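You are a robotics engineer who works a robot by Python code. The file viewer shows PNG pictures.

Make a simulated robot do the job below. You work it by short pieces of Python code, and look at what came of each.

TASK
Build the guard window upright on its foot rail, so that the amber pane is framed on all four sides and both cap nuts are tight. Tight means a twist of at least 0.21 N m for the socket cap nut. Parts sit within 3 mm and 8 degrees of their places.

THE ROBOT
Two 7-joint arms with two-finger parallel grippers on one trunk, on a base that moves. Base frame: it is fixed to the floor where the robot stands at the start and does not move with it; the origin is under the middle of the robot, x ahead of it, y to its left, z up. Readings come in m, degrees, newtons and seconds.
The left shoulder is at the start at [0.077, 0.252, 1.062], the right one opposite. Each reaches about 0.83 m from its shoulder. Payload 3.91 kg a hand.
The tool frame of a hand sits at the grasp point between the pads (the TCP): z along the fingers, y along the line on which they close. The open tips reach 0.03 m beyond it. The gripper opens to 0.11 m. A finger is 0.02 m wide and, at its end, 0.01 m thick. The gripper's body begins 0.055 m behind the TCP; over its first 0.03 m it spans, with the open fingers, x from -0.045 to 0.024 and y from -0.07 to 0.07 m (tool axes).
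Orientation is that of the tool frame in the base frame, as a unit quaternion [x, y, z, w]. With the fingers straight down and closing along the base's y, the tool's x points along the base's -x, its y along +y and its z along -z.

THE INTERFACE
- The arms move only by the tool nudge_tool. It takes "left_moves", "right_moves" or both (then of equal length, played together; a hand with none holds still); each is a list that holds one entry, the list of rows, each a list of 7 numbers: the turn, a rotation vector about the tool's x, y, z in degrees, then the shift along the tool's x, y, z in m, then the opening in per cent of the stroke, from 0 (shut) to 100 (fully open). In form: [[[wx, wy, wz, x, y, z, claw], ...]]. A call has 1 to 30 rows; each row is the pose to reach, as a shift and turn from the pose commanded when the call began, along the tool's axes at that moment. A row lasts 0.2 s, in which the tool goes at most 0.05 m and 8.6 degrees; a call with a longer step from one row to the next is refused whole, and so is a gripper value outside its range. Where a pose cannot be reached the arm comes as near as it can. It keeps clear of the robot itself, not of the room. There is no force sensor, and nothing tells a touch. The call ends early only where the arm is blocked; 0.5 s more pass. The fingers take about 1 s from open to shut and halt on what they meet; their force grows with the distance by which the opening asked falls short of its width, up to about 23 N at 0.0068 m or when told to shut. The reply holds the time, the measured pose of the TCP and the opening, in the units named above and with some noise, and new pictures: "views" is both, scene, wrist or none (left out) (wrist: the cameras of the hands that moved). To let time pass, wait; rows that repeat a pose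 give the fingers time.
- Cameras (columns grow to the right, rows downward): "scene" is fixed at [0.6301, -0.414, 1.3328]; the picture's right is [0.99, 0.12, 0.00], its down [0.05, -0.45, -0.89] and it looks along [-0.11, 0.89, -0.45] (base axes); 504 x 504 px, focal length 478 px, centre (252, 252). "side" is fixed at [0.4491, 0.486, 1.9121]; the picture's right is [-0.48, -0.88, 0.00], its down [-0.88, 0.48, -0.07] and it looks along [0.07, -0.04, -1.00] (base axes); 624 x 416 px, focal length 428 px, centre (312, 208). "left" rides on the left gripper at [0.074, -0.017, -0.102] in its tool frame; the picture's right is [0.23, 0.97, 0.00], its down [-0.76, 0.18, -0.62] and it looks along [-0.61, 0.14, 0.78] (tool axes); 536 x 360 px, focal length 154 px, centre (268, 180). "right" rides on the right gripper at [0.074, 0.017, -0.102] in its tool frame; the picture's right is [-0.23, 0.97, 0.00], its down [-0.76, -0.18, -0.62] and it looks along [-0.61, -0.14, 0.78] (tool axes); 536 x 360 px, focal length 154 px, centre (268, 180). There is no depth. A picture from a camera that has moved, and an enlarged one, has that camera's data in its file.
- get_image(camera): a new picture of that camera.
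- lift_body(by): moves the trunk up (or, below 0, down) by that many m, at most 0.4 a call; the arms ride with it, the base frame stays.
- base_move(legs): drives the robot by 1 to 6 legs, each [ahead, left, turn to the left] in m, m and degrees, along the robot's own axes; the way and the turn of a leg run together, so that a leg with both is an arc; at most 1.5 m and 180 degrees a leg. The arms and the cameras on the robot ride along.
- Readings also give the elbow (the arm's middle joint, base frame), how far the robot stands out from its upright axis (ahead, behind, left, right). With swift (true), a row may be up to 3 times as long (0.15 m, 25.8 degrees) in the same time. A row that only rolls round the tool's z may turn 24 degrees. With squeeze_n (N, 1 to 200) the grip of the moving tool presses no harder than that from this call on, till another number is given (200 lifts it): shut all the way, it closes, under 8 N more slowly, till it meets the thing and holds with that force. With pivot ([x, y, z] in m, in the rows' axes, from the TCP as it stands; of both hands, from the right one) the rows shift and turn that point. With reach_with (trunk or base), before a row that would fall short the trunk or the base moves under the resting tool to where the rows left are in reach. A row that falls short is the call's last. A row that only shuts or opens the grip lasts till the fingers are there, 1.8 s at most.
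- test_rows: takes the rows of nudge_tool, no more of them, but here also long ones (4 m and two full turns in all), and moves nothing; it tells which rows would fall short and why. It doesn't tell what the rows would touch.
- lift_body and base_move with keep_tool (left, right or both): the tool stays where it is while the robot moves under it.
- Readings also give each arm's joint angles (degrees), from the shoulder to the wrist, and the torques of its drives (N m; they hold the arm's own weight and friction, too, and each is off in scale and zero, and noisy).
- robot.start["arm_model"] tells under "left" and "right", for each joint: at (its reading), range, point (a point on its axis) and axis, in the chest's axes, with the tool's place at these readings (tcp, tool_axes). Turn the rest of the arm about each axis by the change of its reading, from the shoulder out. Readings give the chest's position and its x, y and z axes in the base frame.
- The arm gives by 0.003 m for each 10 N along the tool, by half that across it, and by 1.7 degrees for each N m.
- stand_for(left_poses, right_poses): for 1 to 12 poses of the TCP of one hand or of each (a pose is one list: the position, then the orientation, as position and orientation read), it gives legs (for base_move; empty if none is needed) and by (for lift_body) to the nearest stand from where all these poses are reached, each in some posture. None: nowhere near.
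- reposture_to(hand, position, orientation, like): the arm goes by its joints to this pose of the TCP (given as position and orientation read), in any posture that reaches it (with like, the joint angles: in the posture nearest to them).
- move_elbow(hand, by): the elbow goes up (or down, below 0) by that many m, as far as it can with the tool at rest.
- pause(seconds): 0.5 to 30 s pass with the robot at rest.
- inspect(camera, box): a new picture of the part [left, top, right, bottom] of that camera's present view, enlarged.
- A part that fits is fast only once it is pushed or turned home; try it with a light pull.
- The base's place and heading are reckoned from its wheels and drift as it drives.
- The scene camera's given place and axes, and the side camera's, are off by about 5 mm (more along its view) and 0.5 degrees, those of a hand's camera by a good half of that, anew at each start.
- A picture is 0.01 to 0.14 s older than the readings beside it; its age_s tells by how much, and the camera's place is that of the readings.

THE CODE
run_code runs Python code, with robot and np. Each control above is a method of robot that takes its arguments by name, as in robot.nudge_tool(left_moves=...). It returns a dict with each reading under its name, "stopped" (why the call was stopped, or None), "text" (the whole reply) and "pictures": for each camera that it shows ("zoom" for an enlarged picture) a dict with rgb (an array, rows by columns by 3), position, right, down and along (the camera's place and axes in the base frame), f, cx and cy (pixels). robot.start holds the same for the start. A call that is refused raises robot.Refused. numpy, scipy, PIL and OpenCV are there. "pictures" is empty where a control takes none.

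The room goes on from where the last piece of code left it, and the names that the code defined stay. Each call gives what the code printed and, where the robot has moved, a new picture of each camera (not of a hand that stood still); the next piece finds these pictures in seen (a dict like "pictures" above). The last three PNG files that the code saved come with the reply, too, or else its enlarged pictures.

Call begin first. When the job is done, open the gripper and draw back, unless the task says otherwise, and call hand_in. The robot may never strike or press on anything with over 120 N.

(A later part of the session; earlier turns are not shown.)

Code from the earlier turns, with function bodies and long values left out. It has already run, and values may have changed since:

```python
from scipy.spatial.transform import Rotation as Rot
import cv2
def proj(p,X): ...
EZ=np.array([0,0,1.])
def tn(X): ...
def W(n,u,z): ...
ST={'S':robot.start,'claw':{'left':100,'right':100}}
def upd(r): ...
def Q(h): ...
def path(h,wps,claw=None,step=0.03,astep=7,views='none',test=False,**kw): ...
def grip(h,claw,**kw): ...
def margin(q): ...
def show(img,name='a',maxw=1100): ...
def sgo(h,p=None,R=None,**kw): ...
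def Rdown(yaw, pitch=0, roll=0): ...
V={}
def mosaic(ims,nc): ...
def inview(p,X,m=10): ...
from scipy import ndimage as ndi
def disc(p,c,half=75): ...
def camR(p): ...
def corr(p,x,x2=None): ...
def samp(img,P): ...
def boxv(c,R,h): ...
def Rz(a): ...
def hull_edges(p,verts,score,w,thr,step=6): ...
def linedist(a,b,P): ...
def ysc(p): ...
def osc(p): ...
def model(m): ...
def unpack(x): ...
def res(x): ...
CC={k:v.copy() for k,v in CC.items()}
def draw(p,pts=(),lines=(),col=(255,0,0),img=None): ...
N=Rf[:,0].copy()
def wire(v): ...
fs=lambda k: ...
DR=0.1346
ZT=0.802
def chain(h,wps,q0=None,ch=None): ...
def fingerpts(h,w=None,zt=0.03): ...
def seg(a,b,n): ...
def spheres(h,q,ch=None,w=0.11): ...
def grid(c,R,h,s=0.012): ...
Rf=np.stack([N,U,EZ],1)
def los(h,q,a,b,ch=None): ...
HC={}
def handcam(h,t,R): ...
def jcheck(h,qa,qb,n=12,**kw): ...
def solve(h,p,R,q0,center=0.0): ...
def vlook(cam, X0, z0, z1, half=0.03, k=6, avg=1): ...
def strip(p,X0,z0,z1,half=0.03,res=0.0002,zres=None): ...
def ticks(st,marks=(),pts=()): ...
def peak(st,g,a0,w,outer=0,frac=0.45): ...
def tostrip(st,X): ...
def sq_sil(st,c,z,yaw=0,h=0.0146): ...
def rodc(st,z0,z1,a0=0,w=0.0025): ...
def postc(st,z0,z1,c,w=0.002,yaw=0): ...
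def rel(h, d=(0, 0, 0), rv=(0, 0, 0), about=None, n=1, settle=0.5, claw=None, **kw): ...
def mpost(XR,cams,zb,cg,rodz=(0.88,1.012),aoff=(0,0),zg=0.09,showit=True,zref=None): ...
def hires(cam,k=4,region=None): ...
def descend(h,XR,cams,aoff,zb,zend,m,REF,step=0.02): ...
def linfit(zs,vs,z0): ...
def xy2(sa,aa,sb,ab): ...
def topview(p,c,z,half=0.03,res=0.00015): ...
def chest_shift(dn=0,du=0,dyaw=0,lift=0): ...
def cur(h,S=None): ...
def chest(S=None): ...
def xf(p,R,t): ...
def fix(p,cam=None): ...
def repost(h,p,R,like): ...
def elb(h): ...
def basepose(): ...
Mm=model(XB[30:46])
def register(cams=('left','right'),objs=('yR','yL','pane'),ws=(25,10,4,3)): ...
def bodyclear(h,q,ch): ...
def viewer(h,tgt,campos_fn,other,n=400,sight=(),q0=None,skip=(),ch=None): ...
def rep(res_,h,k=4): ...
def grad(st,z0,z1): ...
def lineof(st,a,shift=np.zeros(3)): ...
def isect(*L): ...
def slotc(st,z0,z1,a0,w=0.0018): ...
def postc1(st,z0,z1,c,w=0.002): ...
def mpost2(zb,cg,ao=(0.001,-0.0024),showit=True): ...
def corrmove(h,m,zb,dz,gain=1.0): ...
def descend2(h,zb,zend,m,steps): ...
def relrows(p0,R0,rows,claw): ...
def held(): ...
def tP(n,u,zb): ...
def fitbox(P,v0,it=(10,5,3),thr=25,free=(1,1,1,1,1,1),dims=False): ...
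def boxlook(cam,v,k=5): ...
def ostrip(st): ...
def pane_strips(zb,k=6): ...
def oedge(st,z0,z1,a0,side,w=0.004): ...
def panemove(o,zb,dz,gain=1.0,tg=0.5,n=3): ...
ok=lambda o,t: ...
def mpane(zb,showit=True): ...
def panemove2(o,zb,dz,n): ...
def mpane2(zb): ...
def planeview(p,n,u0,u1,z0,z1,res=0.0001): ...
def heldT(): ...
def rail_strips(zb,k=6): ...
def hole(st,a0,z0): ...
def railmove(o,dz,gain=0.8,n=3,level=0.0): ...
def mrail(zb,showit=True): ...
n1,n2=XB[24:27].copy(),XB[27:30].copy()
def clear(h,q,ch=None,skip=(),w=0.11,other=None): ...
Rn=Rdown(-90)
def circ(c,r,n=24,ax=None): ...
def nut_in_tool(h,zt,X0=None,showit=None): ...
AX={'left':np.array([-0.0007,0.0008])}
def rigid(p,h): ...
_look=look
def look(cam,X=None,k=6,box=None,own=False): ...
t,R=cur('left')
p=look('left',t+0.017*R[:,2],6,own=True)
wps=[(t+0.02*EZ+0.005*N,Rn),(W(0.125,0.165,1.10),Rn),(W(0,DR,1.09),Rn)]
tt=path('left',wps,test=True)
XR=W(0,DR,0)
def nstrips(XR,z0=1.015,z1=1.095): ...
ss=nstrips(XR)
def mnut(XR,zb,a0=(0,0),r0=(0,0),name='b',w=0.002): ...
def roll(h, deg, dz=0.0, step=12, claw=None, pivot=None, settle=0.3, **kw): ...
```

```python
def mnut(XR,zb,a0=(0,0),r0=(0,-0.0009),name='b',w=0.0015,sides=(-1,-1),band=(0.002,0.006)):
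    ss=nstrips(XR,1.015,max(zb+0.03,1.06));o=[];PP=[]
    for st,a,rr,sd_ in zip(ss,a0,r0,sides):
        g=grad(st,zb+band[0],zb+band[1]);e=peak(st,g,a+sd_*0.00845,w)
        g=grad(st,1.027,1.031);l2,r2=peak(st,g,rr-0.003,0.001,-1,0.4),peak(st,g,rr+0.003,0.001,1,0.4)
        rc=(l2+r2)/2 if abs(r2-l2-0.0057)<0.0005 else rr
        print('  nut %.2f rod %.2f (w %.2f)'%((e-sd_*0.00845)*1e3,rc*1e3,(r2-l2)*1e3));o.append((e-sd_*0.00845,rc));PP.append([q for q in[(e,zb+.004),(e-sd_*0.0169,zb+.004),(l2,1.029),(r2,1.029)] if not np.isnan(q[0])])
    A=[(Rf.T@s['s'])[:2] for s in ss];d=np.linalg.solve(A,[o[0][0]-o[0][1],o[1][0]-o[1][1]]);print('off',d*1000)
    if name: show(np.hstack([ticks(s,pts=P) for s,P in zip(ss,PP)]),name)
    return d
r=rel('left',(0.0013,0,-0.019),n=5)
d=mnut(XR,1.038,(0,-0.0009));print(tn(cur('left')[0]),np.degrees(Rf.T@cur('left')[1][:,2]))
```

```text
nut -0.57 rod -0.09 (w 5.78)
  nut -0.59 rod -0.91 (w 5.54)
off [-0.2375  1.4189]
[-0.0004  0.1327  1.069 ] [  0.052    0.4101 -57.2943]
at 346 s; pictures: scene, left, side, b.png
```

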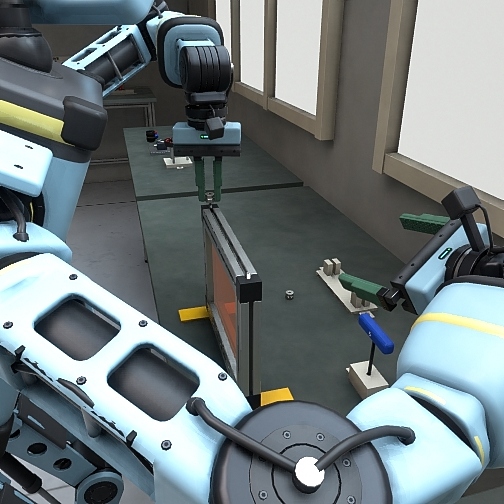

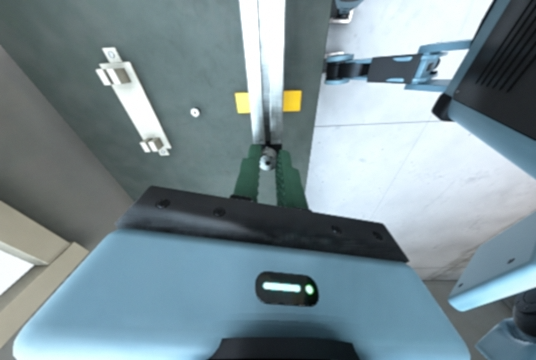

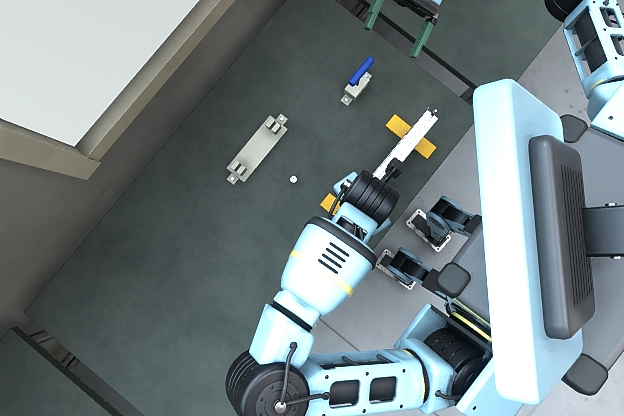

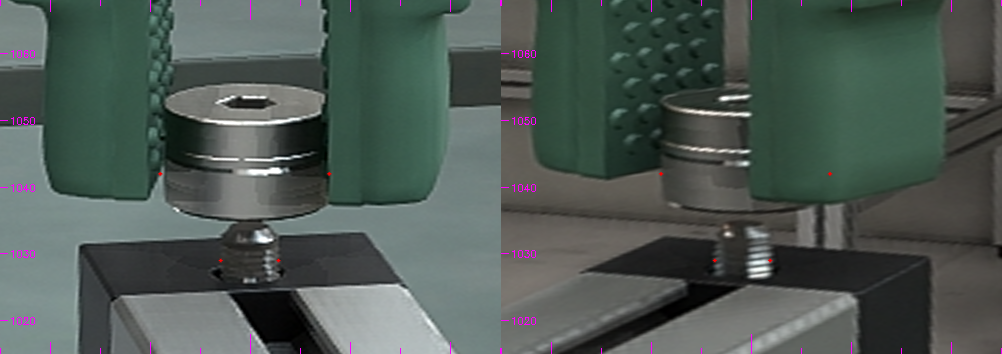

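```python
def nutz(st,zg):
    # height of the nut's top: centre of the dark socket in the scene strip
    g=ndi.gaussian_filter(st['img'].astype(float).mean(2),1);a,z=st['a'],st['z'];ia=np.nonzero(np.abs(a)<0.005)[0];iz=np.nonzero(np.abs(z-zg)<0.004)[0];w=g[np.ix_(iz,ia)]
    sc=ndi.uniform_filter(w,(7,36))-ndi.uniform_filter(w,(25,80));j,i=np.unravel_index(sc.argmin(),sc.shape);return a[ia][i],z[iz][j]
ims=[];zg=1.0525
for d in[(0,-0.0003,-0.003),(0,0,-0.002),(0,0,-0.002),(0,0,-0.0015)]:
    r=rel('left',d,n=2);zg+=d[2];ss=nstrips(XR,1.018,1.06);print(tn(cur('left')[0]),r['left_joint torques'],np.array(nutz(ss[0],zg+0.001))*1000)
    ims.append(np.vstack([ticks(s)[:,110:390] for s in ss]))
    if r['left_joint torques'][0]<0: break
show(np.hstack(ims),'a',1200)
```

```text
[-0.0009  0.1331  1.0662] [14.43, -0.89, 6.57, -3.64, -0.03, -0.03, 0.01] [   0.2  1049.05]
[-0.0002  0.1321  1.0659] [14.46, -1.24, 6.92, -3.73, -0.12, -0.12, 0.0] [   5.   1044.55]
[-0.0004  0.1332  1.0651] [13.66, -1.73, 6.37, -4.53, -0.62, 0.16, 0.02] [   0.4 1046.8]
[-0.0004  0.1331  1.065 ] [12.31, -1.96, 4.95, -3.75, -0.54, 0.37, 0.04] [   0.4 1046.8]
at 350 s; pictures: scene, left, side, a.png
```

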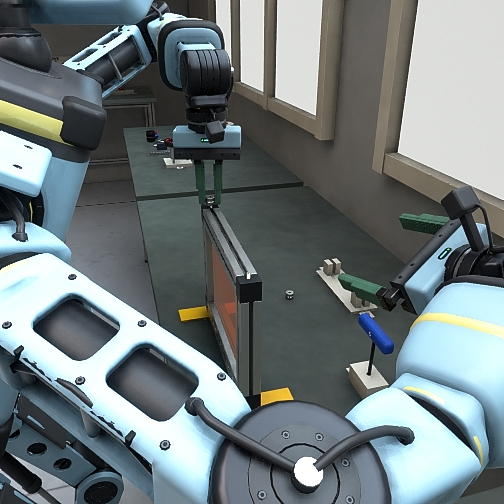

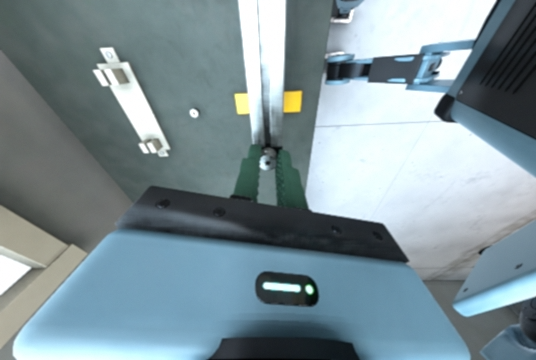

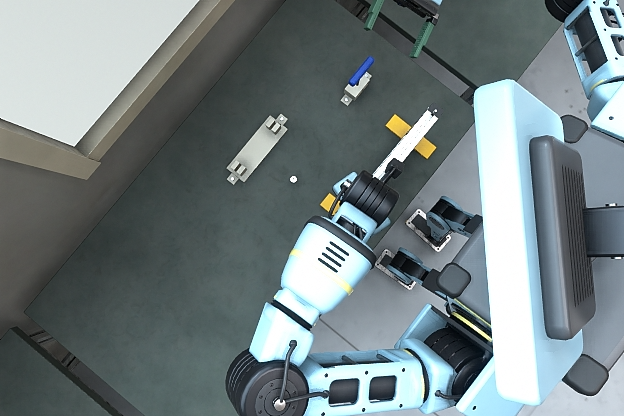

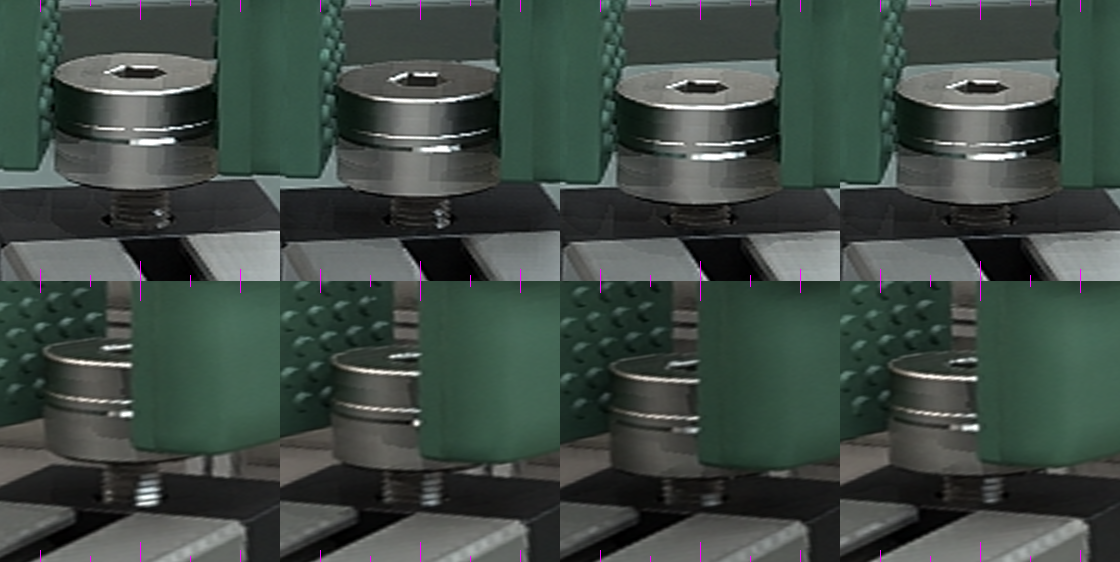

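```python
ims=[]
for i in range(3):
    r=roll('left',104,0.0003,step=10);ss=nstrips(XR,1.018,1.06);print(Q('left')[6],tn(cur('left')[0]),r['left_joint torques'],r['left_gripper_width'],np.array(nutz(ss[0],1.046))*1000)
    ims.append(np.vstack([ticks(s)[:,110:390] for s in ss]))
    if abs(r['left_joint torques'][6])>0.3: break
show(np.hstack(ims),'a',1200)
```

```text
59.4 [-0.0024  0.1347  1.0638] [12.12, -2.96, 5.63, -2.49, -0.17, 1.25, 0.02] 0.0163 [  -0.9 1049.8]
-43.1 [-0.0026  0.1342  1.0611] [14.56, -1.36, 6.16, -2.41, -0.06, -0.1, 0.0] 0.0161 [  -0.6  1046.05]
-146.1 [-0.0025  0.1346  1.0607] [15.39, -1.02, 7.3, -2.56, -0.5, 0.83, 0.03] 0.016 [   2.   1043.95]
at 360 s; pictures: scene, left, side, a.png
```

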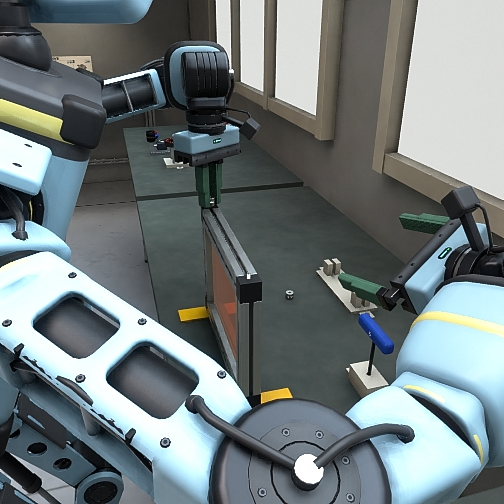

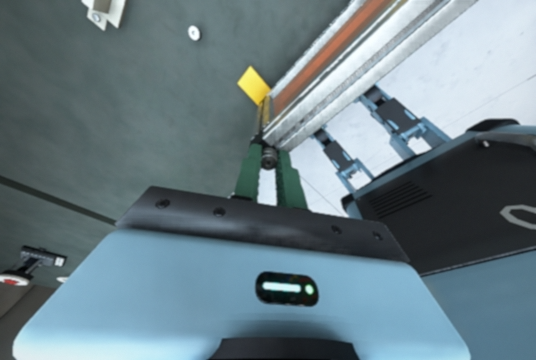

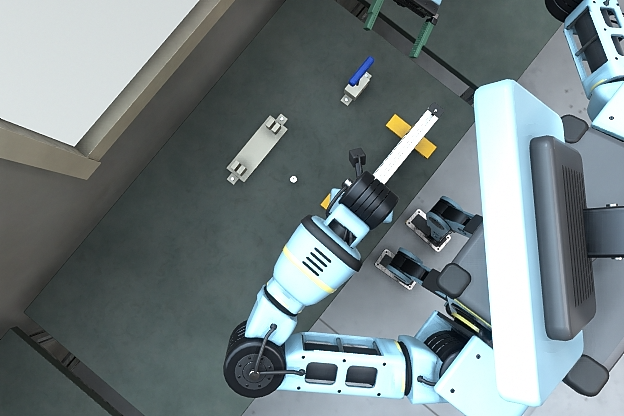

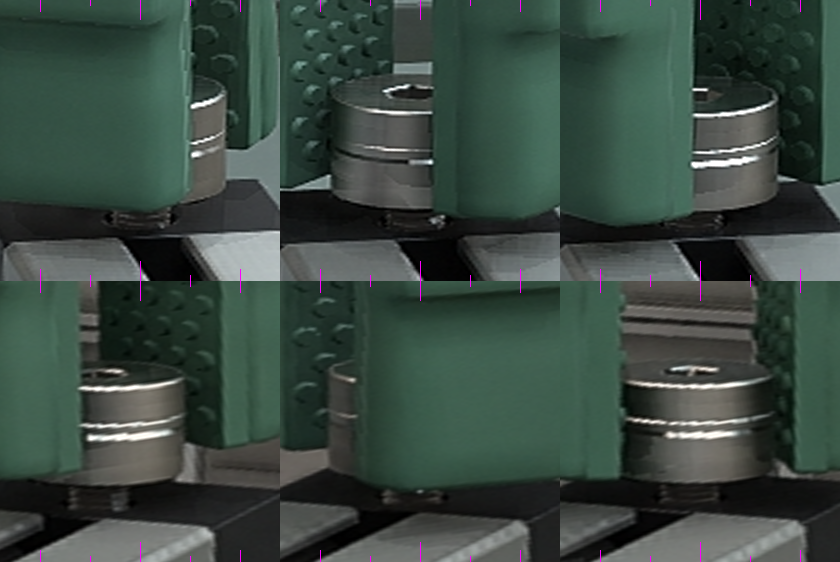

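```python
print(grip('left',27));r=rel('left',(0,0,0.003),n=1)
def nut_tool(h,zt,rad=8.3):
    t,R=cur(h);X0=t+R@np.array([0,0,t[2]-zt]);p=look(h,X0,6,own=True)
    a=np.arange(-0.015,0.015,0.0001);X=X0+a[None,:,None]*R[:,1]-a[:,None,None]*R[:,0];q=proj(p,X).astype(np.float32)-0.5
    top=cv2.remap(p['rgb'],q[...,0],q[...,1],cv2.INTER_CUBIC);return top,t[2]-zt
ims=[]
for i in range(5):
    if i: r=roll('left',-70,step=14)
    top,dz=nut_tool('left',1.0459);print(Q('left'),tn(cur('left')[0]),round(dz,4));cv2.drawMarker(top,(150,150),(255,0,0),cv2.MARKER_CROSS,8,1);ims.append(top)
show(np.hstack(ims),'a',1500)
p=look('scene',W(0,0,0.85),2.5);show(draw(p,[],wire(Mm['yR'])+wire(Mm['yL'])),'b')
ss=nstrips(XR,1.018,1.06);show(np.hstack([ticks(s) for s in ss]),'c')
```

```text
0.0299
[ 120.1   38.8  -79.5  129.9  103.3  -98.1 -145.6] [0.0002 0.1321 1.064 ] 0.0181
[124.4  39.3 -84.3 130.2 104.3 -94.3 -76.4] [-0.0002  0.1317  1.0637] 0.0178
[131.   39.4 -90.6 130.1 106.6 -89.8  -7.6] [0.0002 0.1325 1.0639] 0.018
[136.6  39.2 -97.2 130.1 108.3 -84.8  60.7] [0.0002 0.1325 1.0633] 0.0174
[ 144.8   38.2 -104.4  130.   111.7  -79.4  128.6] [0.0005 0.1325 1.0636] 0.0177
at 369 s; pictures: scene, left, side, a.png, b.png, c.png
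```

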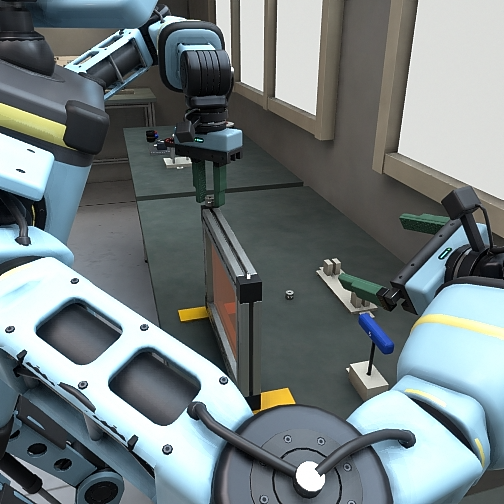

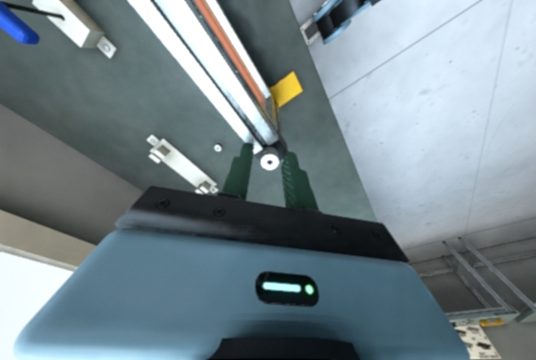

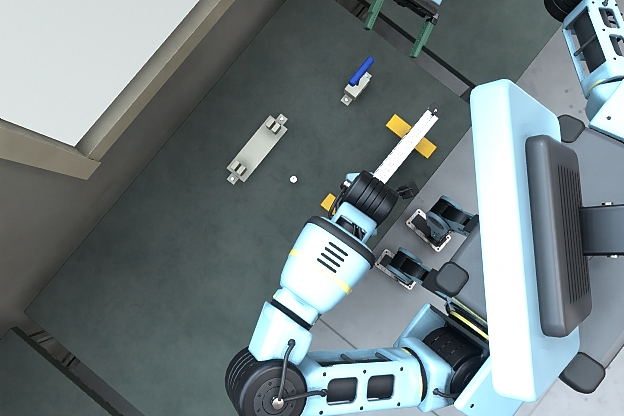

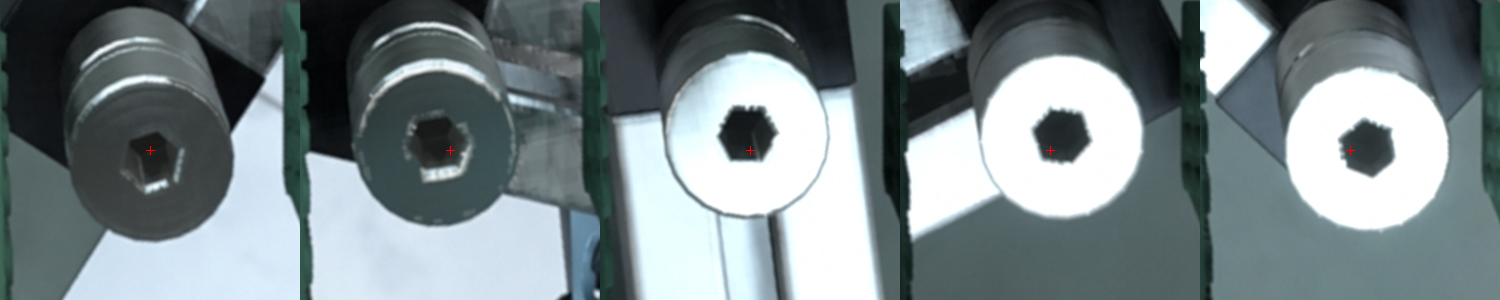

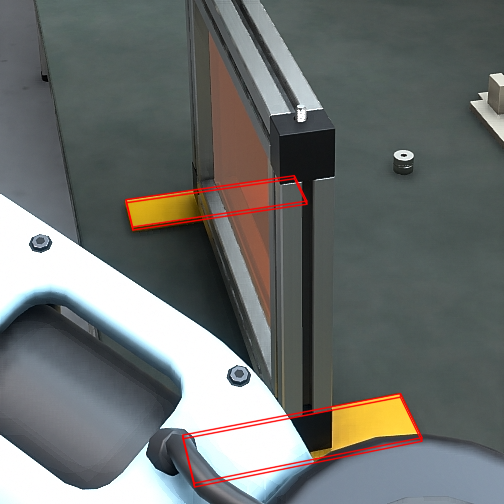

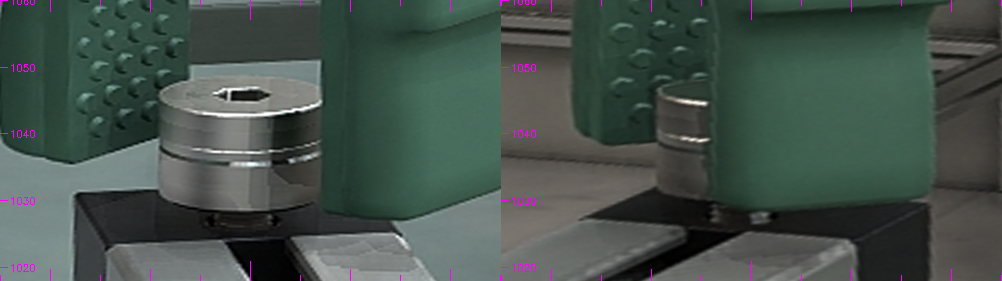

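```python
def circfit(top,r0=83,c0=(150,150),w=45):
    g=ndi.gaussian_filter(top.astype(float).mean(2),1.3);gy,gx=np.gradient(g);ang=np.linspace(0,2*np.pi,90,endpoint=False);ca,sa=np.cos(ang),np.sin(ang)
    def sc(i,j,r):
        X=np.asarray(i)[...,None]+r*ca;Y=np.asarray(j)[...,None]+r*sa
        v=np.abs(ndi.map_coordinates(gx,[Y,X],order=1)*ca+ndi.map_coordinates(gy,[Y,X],order=1)*sa);return np.sqrt(np.minimum(v,12)).mean(-1)
    best=None;I,J=np.meshgrid(np.arange(c0[0]-w,c0[0]+w+1,1.0),np.arange(c0[1]-w,c0[1]+w+1,1.0))
    for r in np.arange(r0-3,r0+3.1,1):
        s=sc(I,J,r);k=np.unravel_index(s.argmax(),s.shape)
        if best is None or s[k]>best[0]: best=(s[k],I[k],J[k],r)
    return best[1:]
def hexang(top,i,j):
    g=ndi.gaussian_filter(top.astype(float).mean(2),1.0);gy,gx=np.gradient(g);best=[]
    for a in np.arange(0,60,1.0):
        s=0
        for k in range(6):
            b=np.radians(a+60*k);n=np.array([np.cos(b),np.sin(b)]);t=np.array([-n[1],n[0]]);m=[]
            for rr in np.arange(24,29.1,1):
                P=np.array([i,j])+rr*n+np.linspace(-10,10,9)[:,None]*t
                m.append(np.abs((ndi.map_coordinates(gx,[P[:,1],P[:,0]],order=1)*n[0]+ndi.map_coordinates(gy,[P[:,1],P[:,0]],order=1)*n[1])).min()**0.5)
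            s+=max(m)
        best.append(s)
    return float(np.argmax(ndi.gaussian_filter1d(np.array(best),2,mode='wrap')))   # flat normal, clockwise in the picture from its right
def yawof(h): x=Rf.T@cur(h)[1][:,0];return np.degrees(np.arctan2(x[1],x[0]))
def nutobs(h,zt):
    top,dz=nut_tool(h,zt);i,j,r=circfit(top);ha=hexang(top,i,j);im=top.copy();cv2.circle(im,(int(i),int(j)),int(r),(255,0,0),1)
    b=np.radians(ha)
    for k in range(6): cv2.circle(im,(int(i+34*np.cos(b+k*np.pi/3)),int(j+34*np.sin(b+k*np.pi/3))),2,(0,255,0),-1)
    # world angle (ccw from n) of a flat's normal, mod 60
    R=cur(h)[1];v=Rf.T@(np.cos(b)*R[:,1]-np.sin(b)*R[:,0])
    return np.array([(150-j)*1e-4,(i-150)*1e-4]),r*0.1,np.degrees(np.arctan2(v[1],v[0]))%60,im
AX={'left':np.array([0.00025,0.0003])}
def center(h,zt,tol=0.0006,it=6,ims=None):
    for k in range(it):
        e,rad,ha,im=nutobs(h,zt);err=e-AX[h];print('  nut in hand',err*1000,rad,'hex %.0f'%ha)
        if np.linalg.norm(err)<tol or k==it-1 or np.linalg.norm(err)>0.005: break
        rel(h,Rf.T@cur(h)[1]@np.r_[0.4*err,0],n=1)
    if ims is not None: ims.append(im)
    return err
ZN=1.0459;ims=[]
r=roll('left',-15);r=rel('left',(0,0,0.0005),n=1)
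center('left',ZN,ims=ims);print(grip('left',0,squeeze_n=12))
for i in range(2):
    r=roll('left',145,0.0004,step=10);print(Q('left')[6],tn(cur('left')[0]),r['left_joint torques'],r['left_gripper_width'])
print(grip('left',27));ZN-=0.0008
e=nutobs('left',ZN);print(e[:3]);ims.append(e[3]);r=roll('left',-290,step=18);center('left',ZN,ims=ims)
show(np.hstack(ims),'a');ss=nstrips(XR,1.018,1.06);show(np.hstack([ticks(s) for s in ss]),'c');print(Q('left'),tn(cur('left')[0]))
```

```text
nut in hand [-0.35  0.9 ] 8.1 hex 26
  nut in hand [-0.35  0.9 ] 8.1 hex 25
  nut in hand [ 0.05 -0.2 ] 8.1 hex 24
0.0163
2.4 [-0.0017  0.1336  1.0618] [16.28, -0.62, 7.99, -2.64, 0.37, -0.3, -0.01] 0.0164
-140.6 [-0.0007  0.1336  1.064 ] [15.97, -0.57, 7.2, -1.94, -0.06, -0.06, 0.09] 0.0164
0.0293
(array([-0.0001,  0.0004]), np.float64(8.5), np.float64(29.995525934286405))
  nut in hand [-1.05 -1.  ] 8.1 hex 32
  nut in hand [-0.95 -1.1 ] 8.0 hex 32
  nut in hand [-1.15  0.  ] 8.1 hex 32
  nut in hand [-0.05  0.5 ] 8.1 hex 33
[ 145.1   38.1 -105.2  130.   111.6  -79.   143.5] [-0.      0.133   1.0639]
at 392 s; pictures: scene, left, side, a.png, c.png
```

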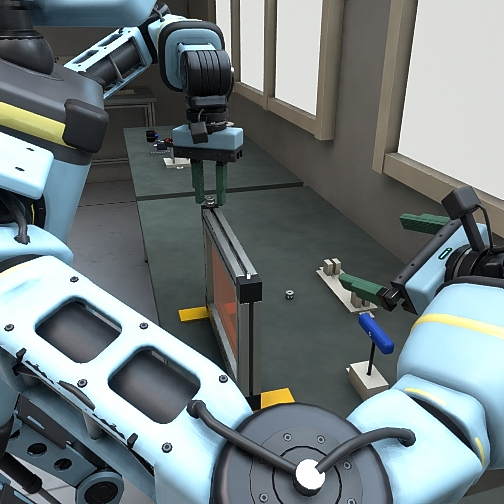

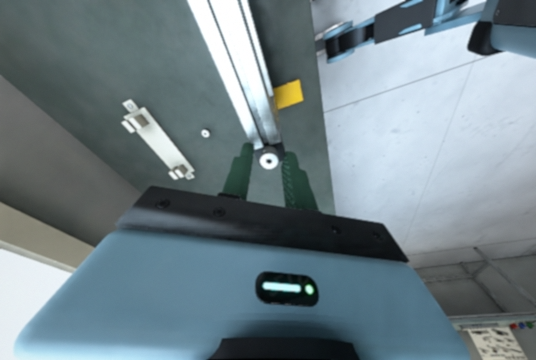

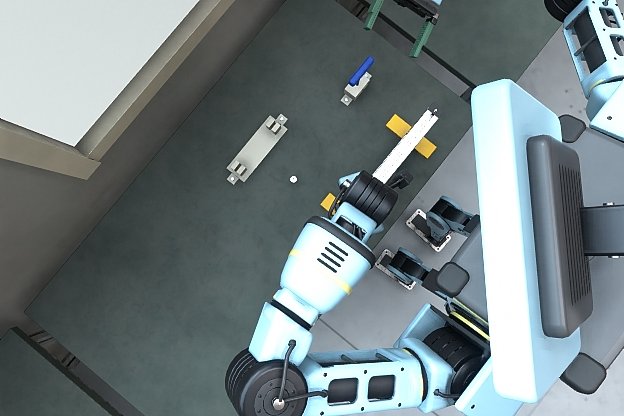

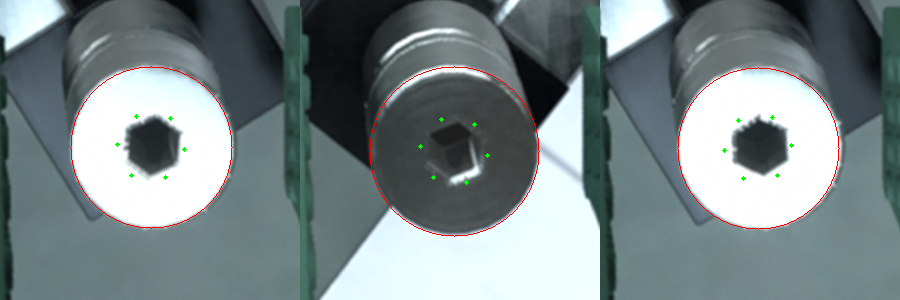

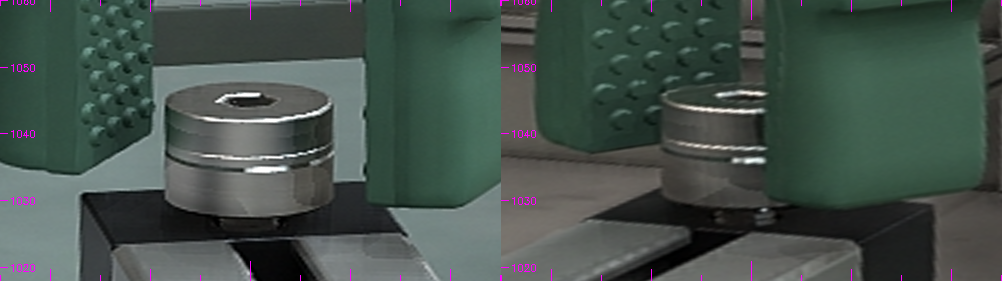

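```python
def stroke(h,ZN,ims,deg=290,parts=4,sq=12):
    h0=nutobs(h,ZN)[2];grip(h,0,squeeze_n=sq);done=0
    for i in range(parts):
        r=roll(h,deg/parts,0.001*deg/parts/360,step=10);done+=deg/parts;print(' ',Q(h)[6],np.round(tn(cur(h)[0]),4),r[h+'_joint torques'],r[h+'_gripper_width'])
        if r[h+'_joint torques'][6]>0.2 or r[h+'_joint torques'][6]<-0.2: break
    grip(h,27);ZN-=0.001*done/360
    r=roll(h,-done,step=18);center(h,ZN,ims=ims);h1=nutobs(h,ZN)[2];slip=(h1-(h0-done)+30)%60-30
    print('turned %.0f, slip mod 60: %.0f'%(done,slip));return ZN,slip,done<deg-1
ims=[];ims2=[]
for k in range(4):
    ZN,slip,stop=stroke('left',ZN,ims);ims2.append(ticks(nstrips(XR,1.018,1.06)[0])[:,100:400])
    if abs(slip)>7 or stop: break
show(np.vstack([np.hstack(ims),np.hstack(ims2)]),'a',1200)
```

```text
72.8 [-0.0002  0.1332  1.0638] [14.42, -1.07, 6.79, -3.15, -0.04, -0.13, 0.08] 0.0162
  1.9 [-0.0003  0.1338  1.0622] [16.28, -0.68, 7.64, -3.14, -0.15, -0.08, 0.09] 0.0162
  -69.6 [0.0008 0.1348 1.0646] [14.12, -1.17, 6.37, -1.89, 0.31, -0.09, 0.02] 0.0161
  -140.8 [0.0006 0.1347 1.0642] [14.09, -1.03, 5.94, -0.76, 0.42, -0.01, -0.01] 0.0161
  nut in hand [-0.35 -0.2 ] 8.1 hex 43
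turned 290, slip mod 60: -0
  73.0 [0.0002 0.1337 1.0642] [14.04, -1.22, 6.63, -1.82, 0.69, -0.23, -0.03] 0.0163
  2.2 [0.0001 0.1339 1.0639] [14.4, -2.09, 6.82, -1.5, 0.85, 0.35, 0.0] 0.0163
  -69.1 [-0.0003  0.134   1.0617] [15.44, -0.93, 6.99, -2.1, -0.07, 0.07, 0.07] 0.0166
  -141.0 [-0.      0.1344  1.0616] [16.15, -1.37, 7.74, -1.95, 0.02, 0.63, 0.0] 0.0166
  nut in hand [-0.15 -0.7 ] 8.0 hex 2
  nut in hand [-0.05 -0.8 ] 8.0 hex 1
  nut in hand [-0.15 -0.7 ] 8.0 hex 1
  nut in hand [-0.45  0.3 ] 8.1 hex 2
turned 290, slip mod 60: 9
at 428 s; pictures: scene, side, a.png
```

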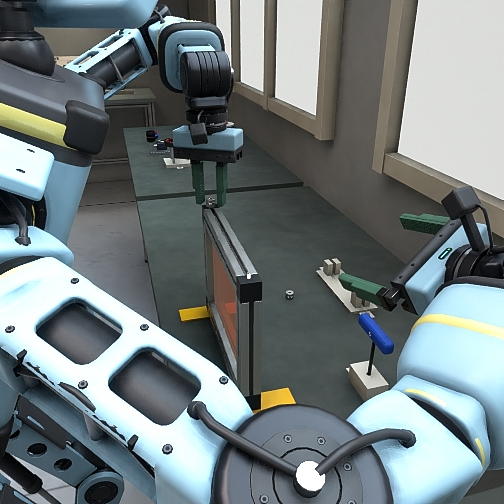

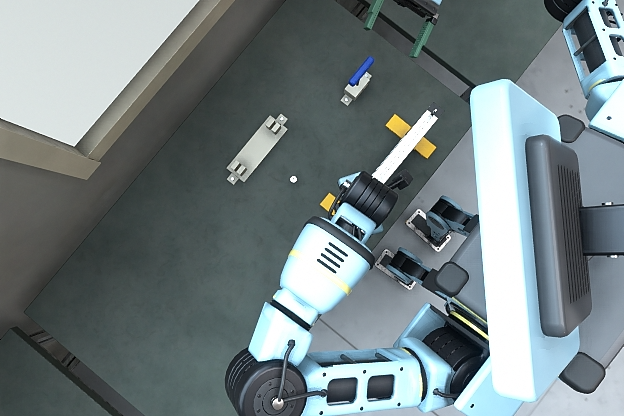

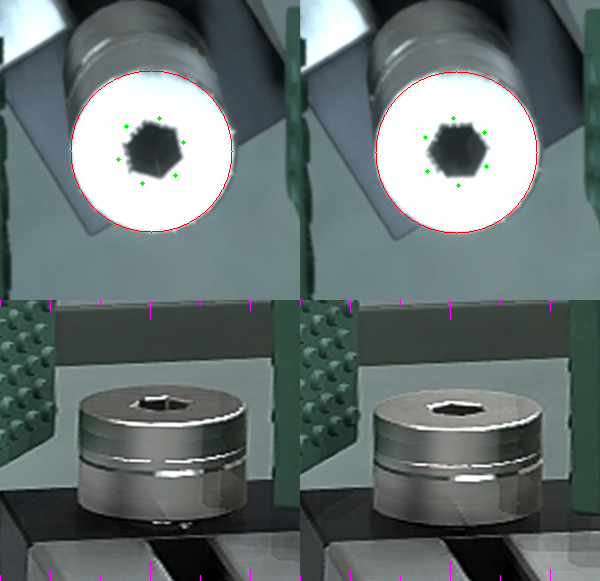

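```python
ims=[];ims2=[]
for k in range(3):
    ZN,slip,stop=stroke('left',ZN,ims,sq=15);st=nstrips(XR,1.018,1.06)[0];ims2.append(ticks(st)[:,100:400]);print(np.array(nutz(st,ZN))*1000)
    if abs(slip)>15 or stop: break
show(np.vstack([np.hstack(ims),np.hstack(ims2)]),'a',1200)
```

```text
72.6 [0.0016 0.1332 1.0624] [15.34, -1.4, 6.51, -3.11, -0.04, -0.18, 0.14] 0.0167
  2.0 [0.0016 0.1343 1.0619] [15.39, -0.77, 6.84, -2.62, -0.19, -0.11, 0.16] 0.0167
  -69.2 [0.0012 0.1346 1.0618] [15.08, -1.48, 7.39, -1.8, 0.11, 0.53, 0.01] 0.0167
  -141.2 [-0.0006  0.1344  1.0619] [14.64, -1.3, 6.73, -1.87, 0.0, 0.61, 0.0] 0.0167
  nut in hand [-0.55 -0.1 ] 8.0 hex 21
turned 290, slip mod 60: 11
[   1.8  1042.75]
  72.6 [-0.0002  0.1339  1.062 ] [14.83, -0.62, 7.41, -4.18, -0.66, 0.21, -0.02] 0.0157
  1.9 [0.001  0.134  1.0582] [16.24, -1.04, 7.91, -2.96, -0.12, -0.1, 0.01] 0.0162
  -69.3 [0.0006 0.1333 1.0611] [16.15, -0.36, 8.06, -2.58, -0.25, -0.08, 0.01] 0.0162
  -141.1 [0.001  0.1334 1.061 ] [16.08, -1.48, 8.17, -2.08, -0.09, 0.64, 0.0] 0.0162
  nut in hand [ 0.15 -0.8 ] 8.1 hex 40
  nut in hand [-0.25  0.4 ] 8.200000000000001 hex 39
turned 290, slip mod 60: 8
[   1.7 1042. ]
  73.1 [0.0016 0.1339 1.0593] [15.69, -2.28, 8.02, -2.89, 0.3, 0.43, -0.09] 0.0163
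  2.2 [0.0016 0.1334 1.0592] [15.22, -0.93, 6.77, -2.81, -0.06, -0.14, 0.1] 0.0162
  -69.4 [0.0015 0.1338 1.0592] [15.36, -0.48, 7.22, -1.77, -0.1, 0.15, 0.05] 0.0162
  -141.1 [0.0009 0.1342 1.0602] [14.74, -1.45, 6.7, -0.51, 0.63, 0.44, -0.07] 0.0168
  nut in hand [-1.55 -0.6 ] 8.1 hex 2
  nut in hand [-1.75 -0.6 ] 8.200000000000001 hex 60
  nut in hand [ 0.25 -0.3 ] 8.1 hex 4
turned 290, slip mod 60: 14
[   2.3  1041.85]
at 480 s; pictures: scene, side, a.png
```

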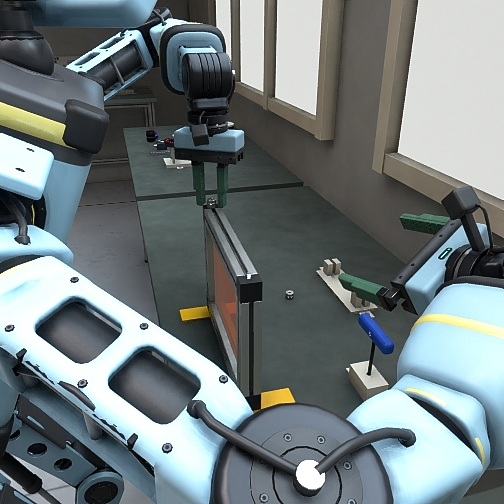

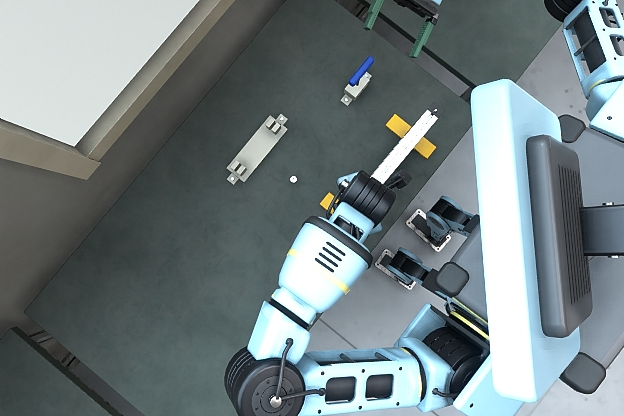

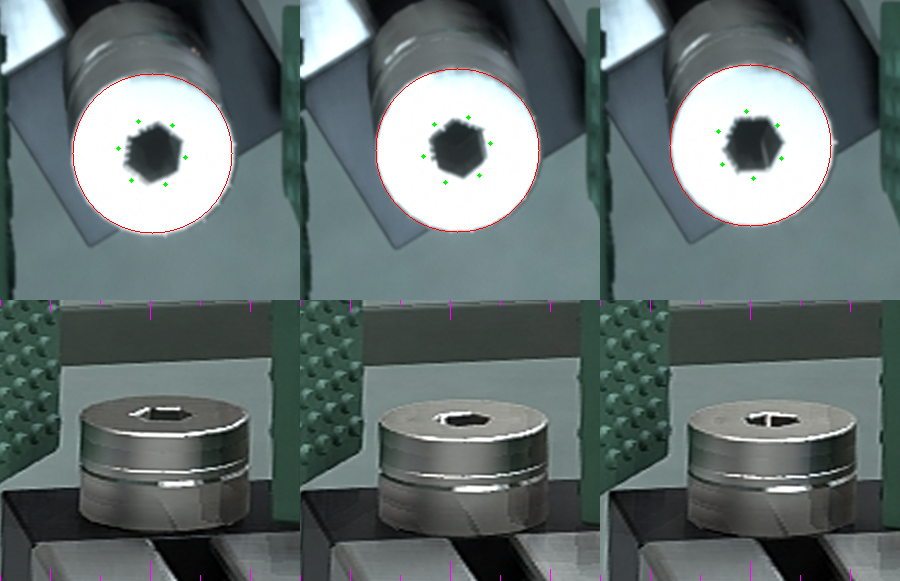

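```python
r=rel('left',(0,0,0.05),n=4,squeeze_n=200)
wps=[(W(0.08,0.14,1.12),Rdown(-10)),(W(0.16,0.148,1.10),Rn),(np.r_[n2[:2],0.93],Rn),(np.r_[n2[:2],ZT+0.06],Rn)]
q=chain('left',wps);t=path('left',wps,test=True);print(t,clear('left',q,w=0.035,skip=('table',)))
if 'short' not in t: r=path('left',wps,step=0.02,claw=32);r=upd(robot.pause(seconds=0.5))
p=look('left',n2,5);show(draw(p,fingerpts('left'),circ(n2,0.0085)),'b')
e=nutobs('left',0.8165);print(e[:3])
if np.linalg.norm(e[0])<0.005:
    r=sgo('left',np.r_[n2[:2],ZT+0.032],Rn,step=0.007);r=upd(robot.pause(seconds=0.5));ims=[];center('left',0.8165,ims=ims);show(ims[0],'a');print(tn(cur('left')[0]))
p=look('scene',n2,8);show(draw(p,fingerpts('left',zt=0.028),circ(n2,0.0085)),'c')
```

```text
[136.  37. -91. 111. 111. -95.  63.] minmargin 19 err 0.0000 elb [-0.03  0.42  1.27] wr [0.08 0.14 1.31]
[132.  32. -94.  94. 106. -95. -29.] minmargin 20 err 0.0000 elb [-0.01  0.4   1.26] wr [0.16 0.15 1.29]
[ 118.   32. -103.   97.   92.  -79.  -27.] minmargin 23 err 0.0000 elb [-0.    0.4   1.18] wr [0.16 0.15 1.12]
[ 111.   31. -105.   94.   86.  -74.  -27.] minmargin 38 err 0.0000 elb [0.   0.4  1.14] wr [0.16 0.15 1.05]
every row is in reach (0.043, 'holder')
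left err [ 0.      0.002  -0.0009] [-0.1591 -0.0309  0.1884]
(array([-0.0003, -0.0006]), np.float64(8.1), np.float64(51.1884108476369))
  nut in hand [1.55 0.5 ] 8.0 hex 49
  nut in hand [-0.45  0.3 ] 8.200000000000001 hex 49
[0.1622 0.1492 0.8354]
at 493 s; pictures: scene, left, side, b.png, a.png, c.png
```

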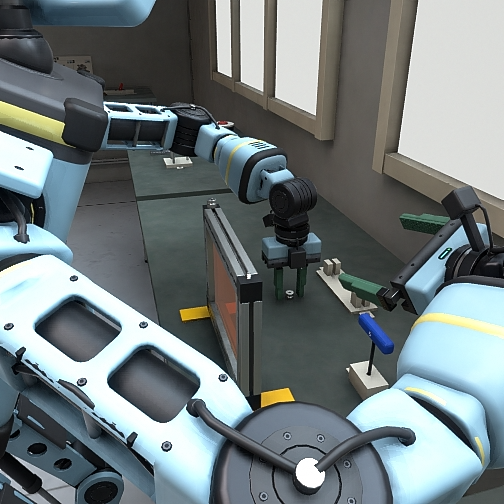

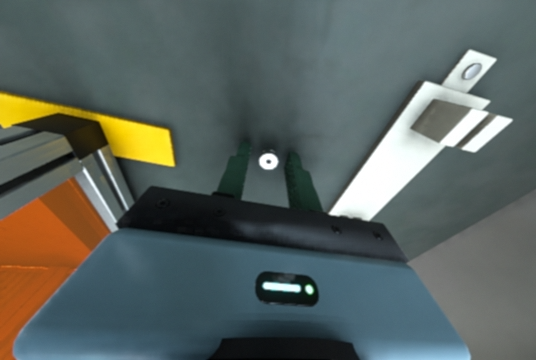

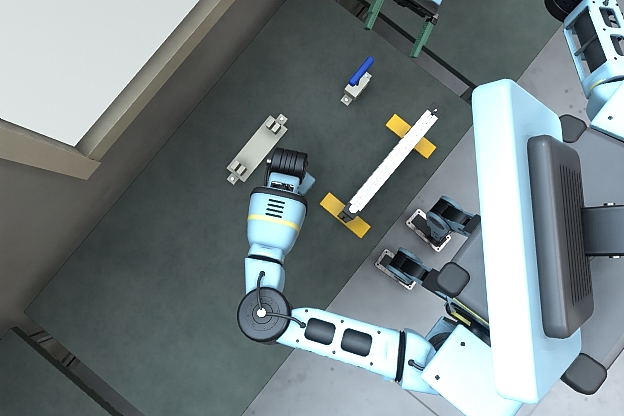

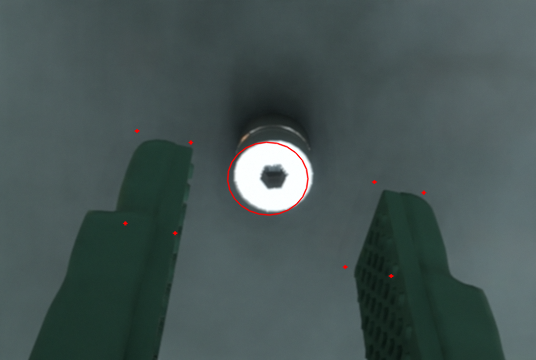

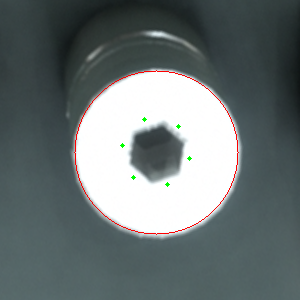

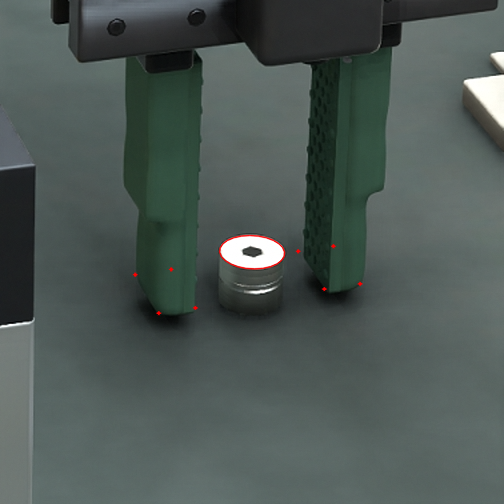

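```python
print(grip('left',0));r=upd(robot.pause(seconds=0.5));t,R=cur('left')
wps=[(t+0.02*EZ,Rn),(W(0.16,0.148,1.10),Rn),(W(0.04,0.03,1.11),Rdown(-20)),(W(0,-DR,1.09),Rdown(55))]
q=chain('left',wps);tt=path('left',wps,test=True);print(tt,clear('left',q,other=spheres('right',Q('right')),w=0.02,skip=('rods','toprail','postRs','pane')))
if 'short' not in tt: r=path('left',wps,step=0.018);r=upd(robot.pause(seconds=0.5));print(Q('left'),r['left_gripper_width'],tn(cur('left')[0]))
XR=W(0,-DR,0)
ss=nstrips(XR);show(np.hstack([ticks(s) for s in ss]),'b');print([Rf.T@s['s'] for s in ss])
```

```text
0.0158
[ 106.   32. -100.   94.   83.  -76.  -27.] minmargin 39 err 0.0000 elb [-0.    0.4   1.12] wr [0.16 0.15 1.05]
[131.  32. -92.  94. 105. -96. -29.] minmargin 19 err 0.0000 elb [-0.01  0.4   1.25] wr [0.16 0.15 1.29]
[141.  20. -95. 109. 115. -86.  66.] minmargin 21 err 0.0000 elb [-0.01  0.33  1.31] wr [0.04 0.03 1.3 ]
[142.  -8. -96.  91. 119. -80. 149.] minmargin 15 err 0.0000 elb [-0.01  0.17  1.32] wr [ 0.   -0.13  1.28]
every row is in reach (0.087, 'arm')
left err [-0.0008  0.001   0.002 ] [-0.322   0.0367 -0.2216]
[145.4  -8.4 -98.8  91.1 121.9 -77.2 146.9] 0.0158 [-0.0008 -0.1342  1.0923]
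[array([ 0.9674, -0.2534,  0.    ]), array([0.6616, 0.7499, 0.    ])]
at 503 s; pictures: scene, left, side, b.png
```

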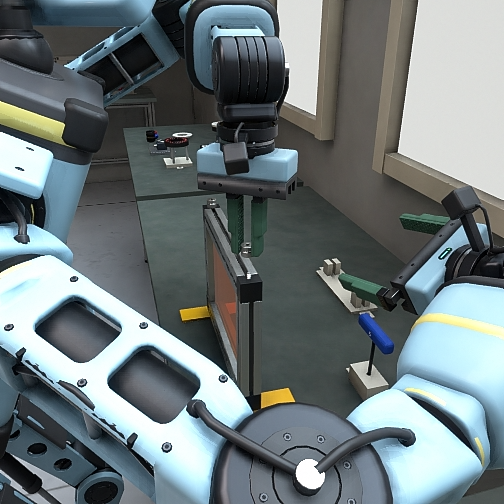

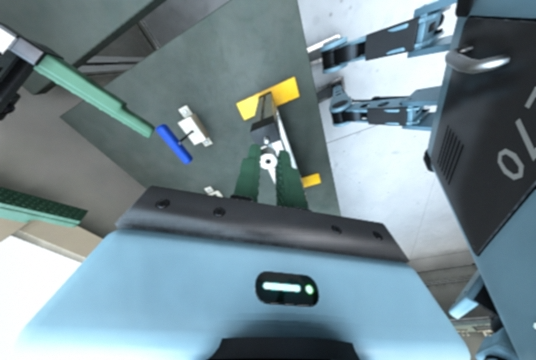

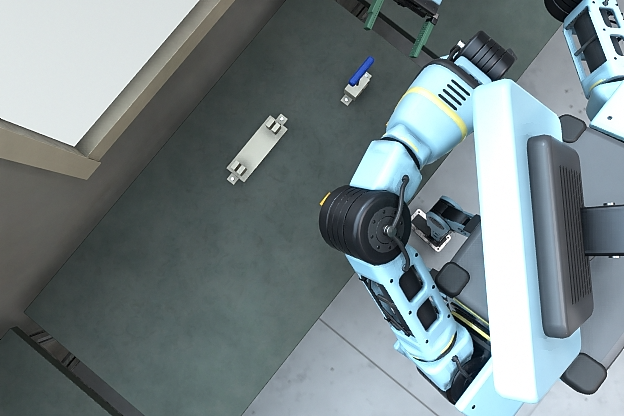

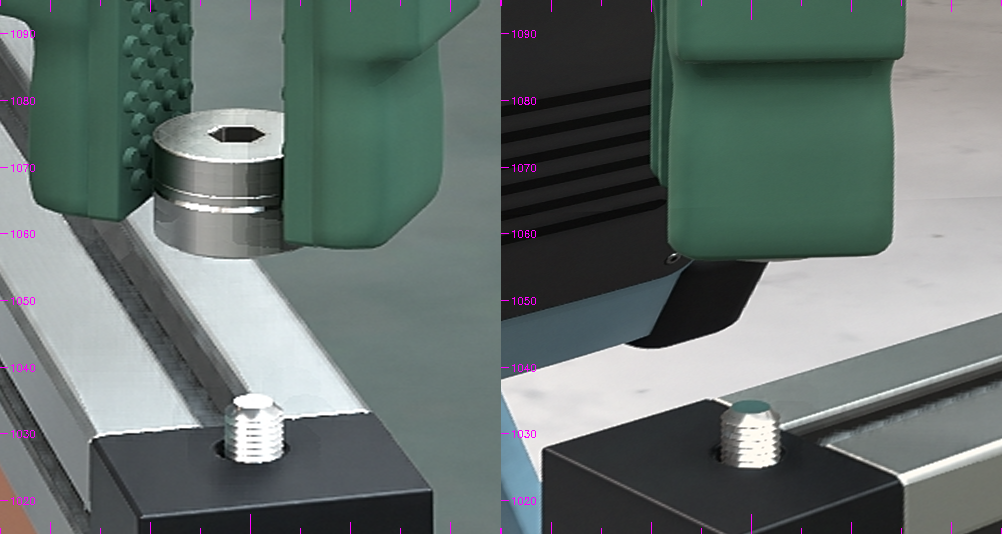

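```python
e,rad,ha,im=nutobs('left',1.075);print(e*1000,rad,ha)
top,dz=nut_tool('left',1.0345);print(dz)
show(np.hstack([im,cv2.drawMarker(top.copy(),(150,150),(255,0,0),cv2.MARKER_CROSS,8,1)]),'a');print(Rf.T@cur('left')[1])
```

```text
[0.8 0.1] 8.0 15.617404707461532
0.05779999999999985
[[-0.579  -0.8153 -0.0033]
 [-0.8153  0.579  -0.003 ]
 [ 0.0044  0.0009 -1.    ]]
at 503 s; pictures: a.png
```

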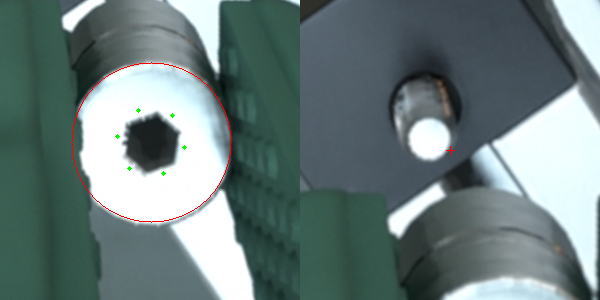

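```python
def mnut2(zt,name='b'):
    ss=nstrips(XR,1.015,1.08);s1,s2=ss
    e=peak(s1,grad(s1,zt-0.005,zt-0.002),-0.0081,0.002)+0.00845;a,z=nutz(s1,zt)
    r1=rodc(s1,1.027,1.031,0.00035,0.001);r2=rodc(s2,1.026,1.030,0.0,0.0015)
    g=grad(s2,zt-0.012,zt-0.004);fl,fr=peak(s2,g,-0.0088,0.0025),peak(s2,g,0.0137,0.0025,1,0.3)
    print('scene nut %.2f hex %.2f z %.1f rod %.2f(%.1f) | right finger %.2f(%.1f) rod %.2f(%.1f)'%(e*1e3,a*1e3,z*1e3,r1[0]*1e3,r1[1]*1e3,(fl+fr)*500,(fr-fl)*1e3,r2[0]*1e3,r2[1]*1e3))
    d=np.linalg.solve([(Rf.T@s['s'])[:2] for s in ss],[e-r1[0],(fl+fr)/2-0.0025-r2[0]]);print('off',d*1000)
    show(np.hstack([ticks(s1,pts=[(e-.00845,zt-.003)]+r1[2]),ticks(s2,pts=[(fl,zt-.008),(fr,zt-.008)]+r2[2])]),name);return d
r=rel('left',(0.0011,-0.0013,-0.022),n=6);d=mnut2(1.053)
```

```text
scene nut 1.94 hex 1.40 z 1051.8 rod 0.13(6.1) | right finger 2.65(22.8) rod -0.10(5.9)
off [ 1.5887 -1.0688]
at 505 s; pictures: scene, left, side, b.png
```

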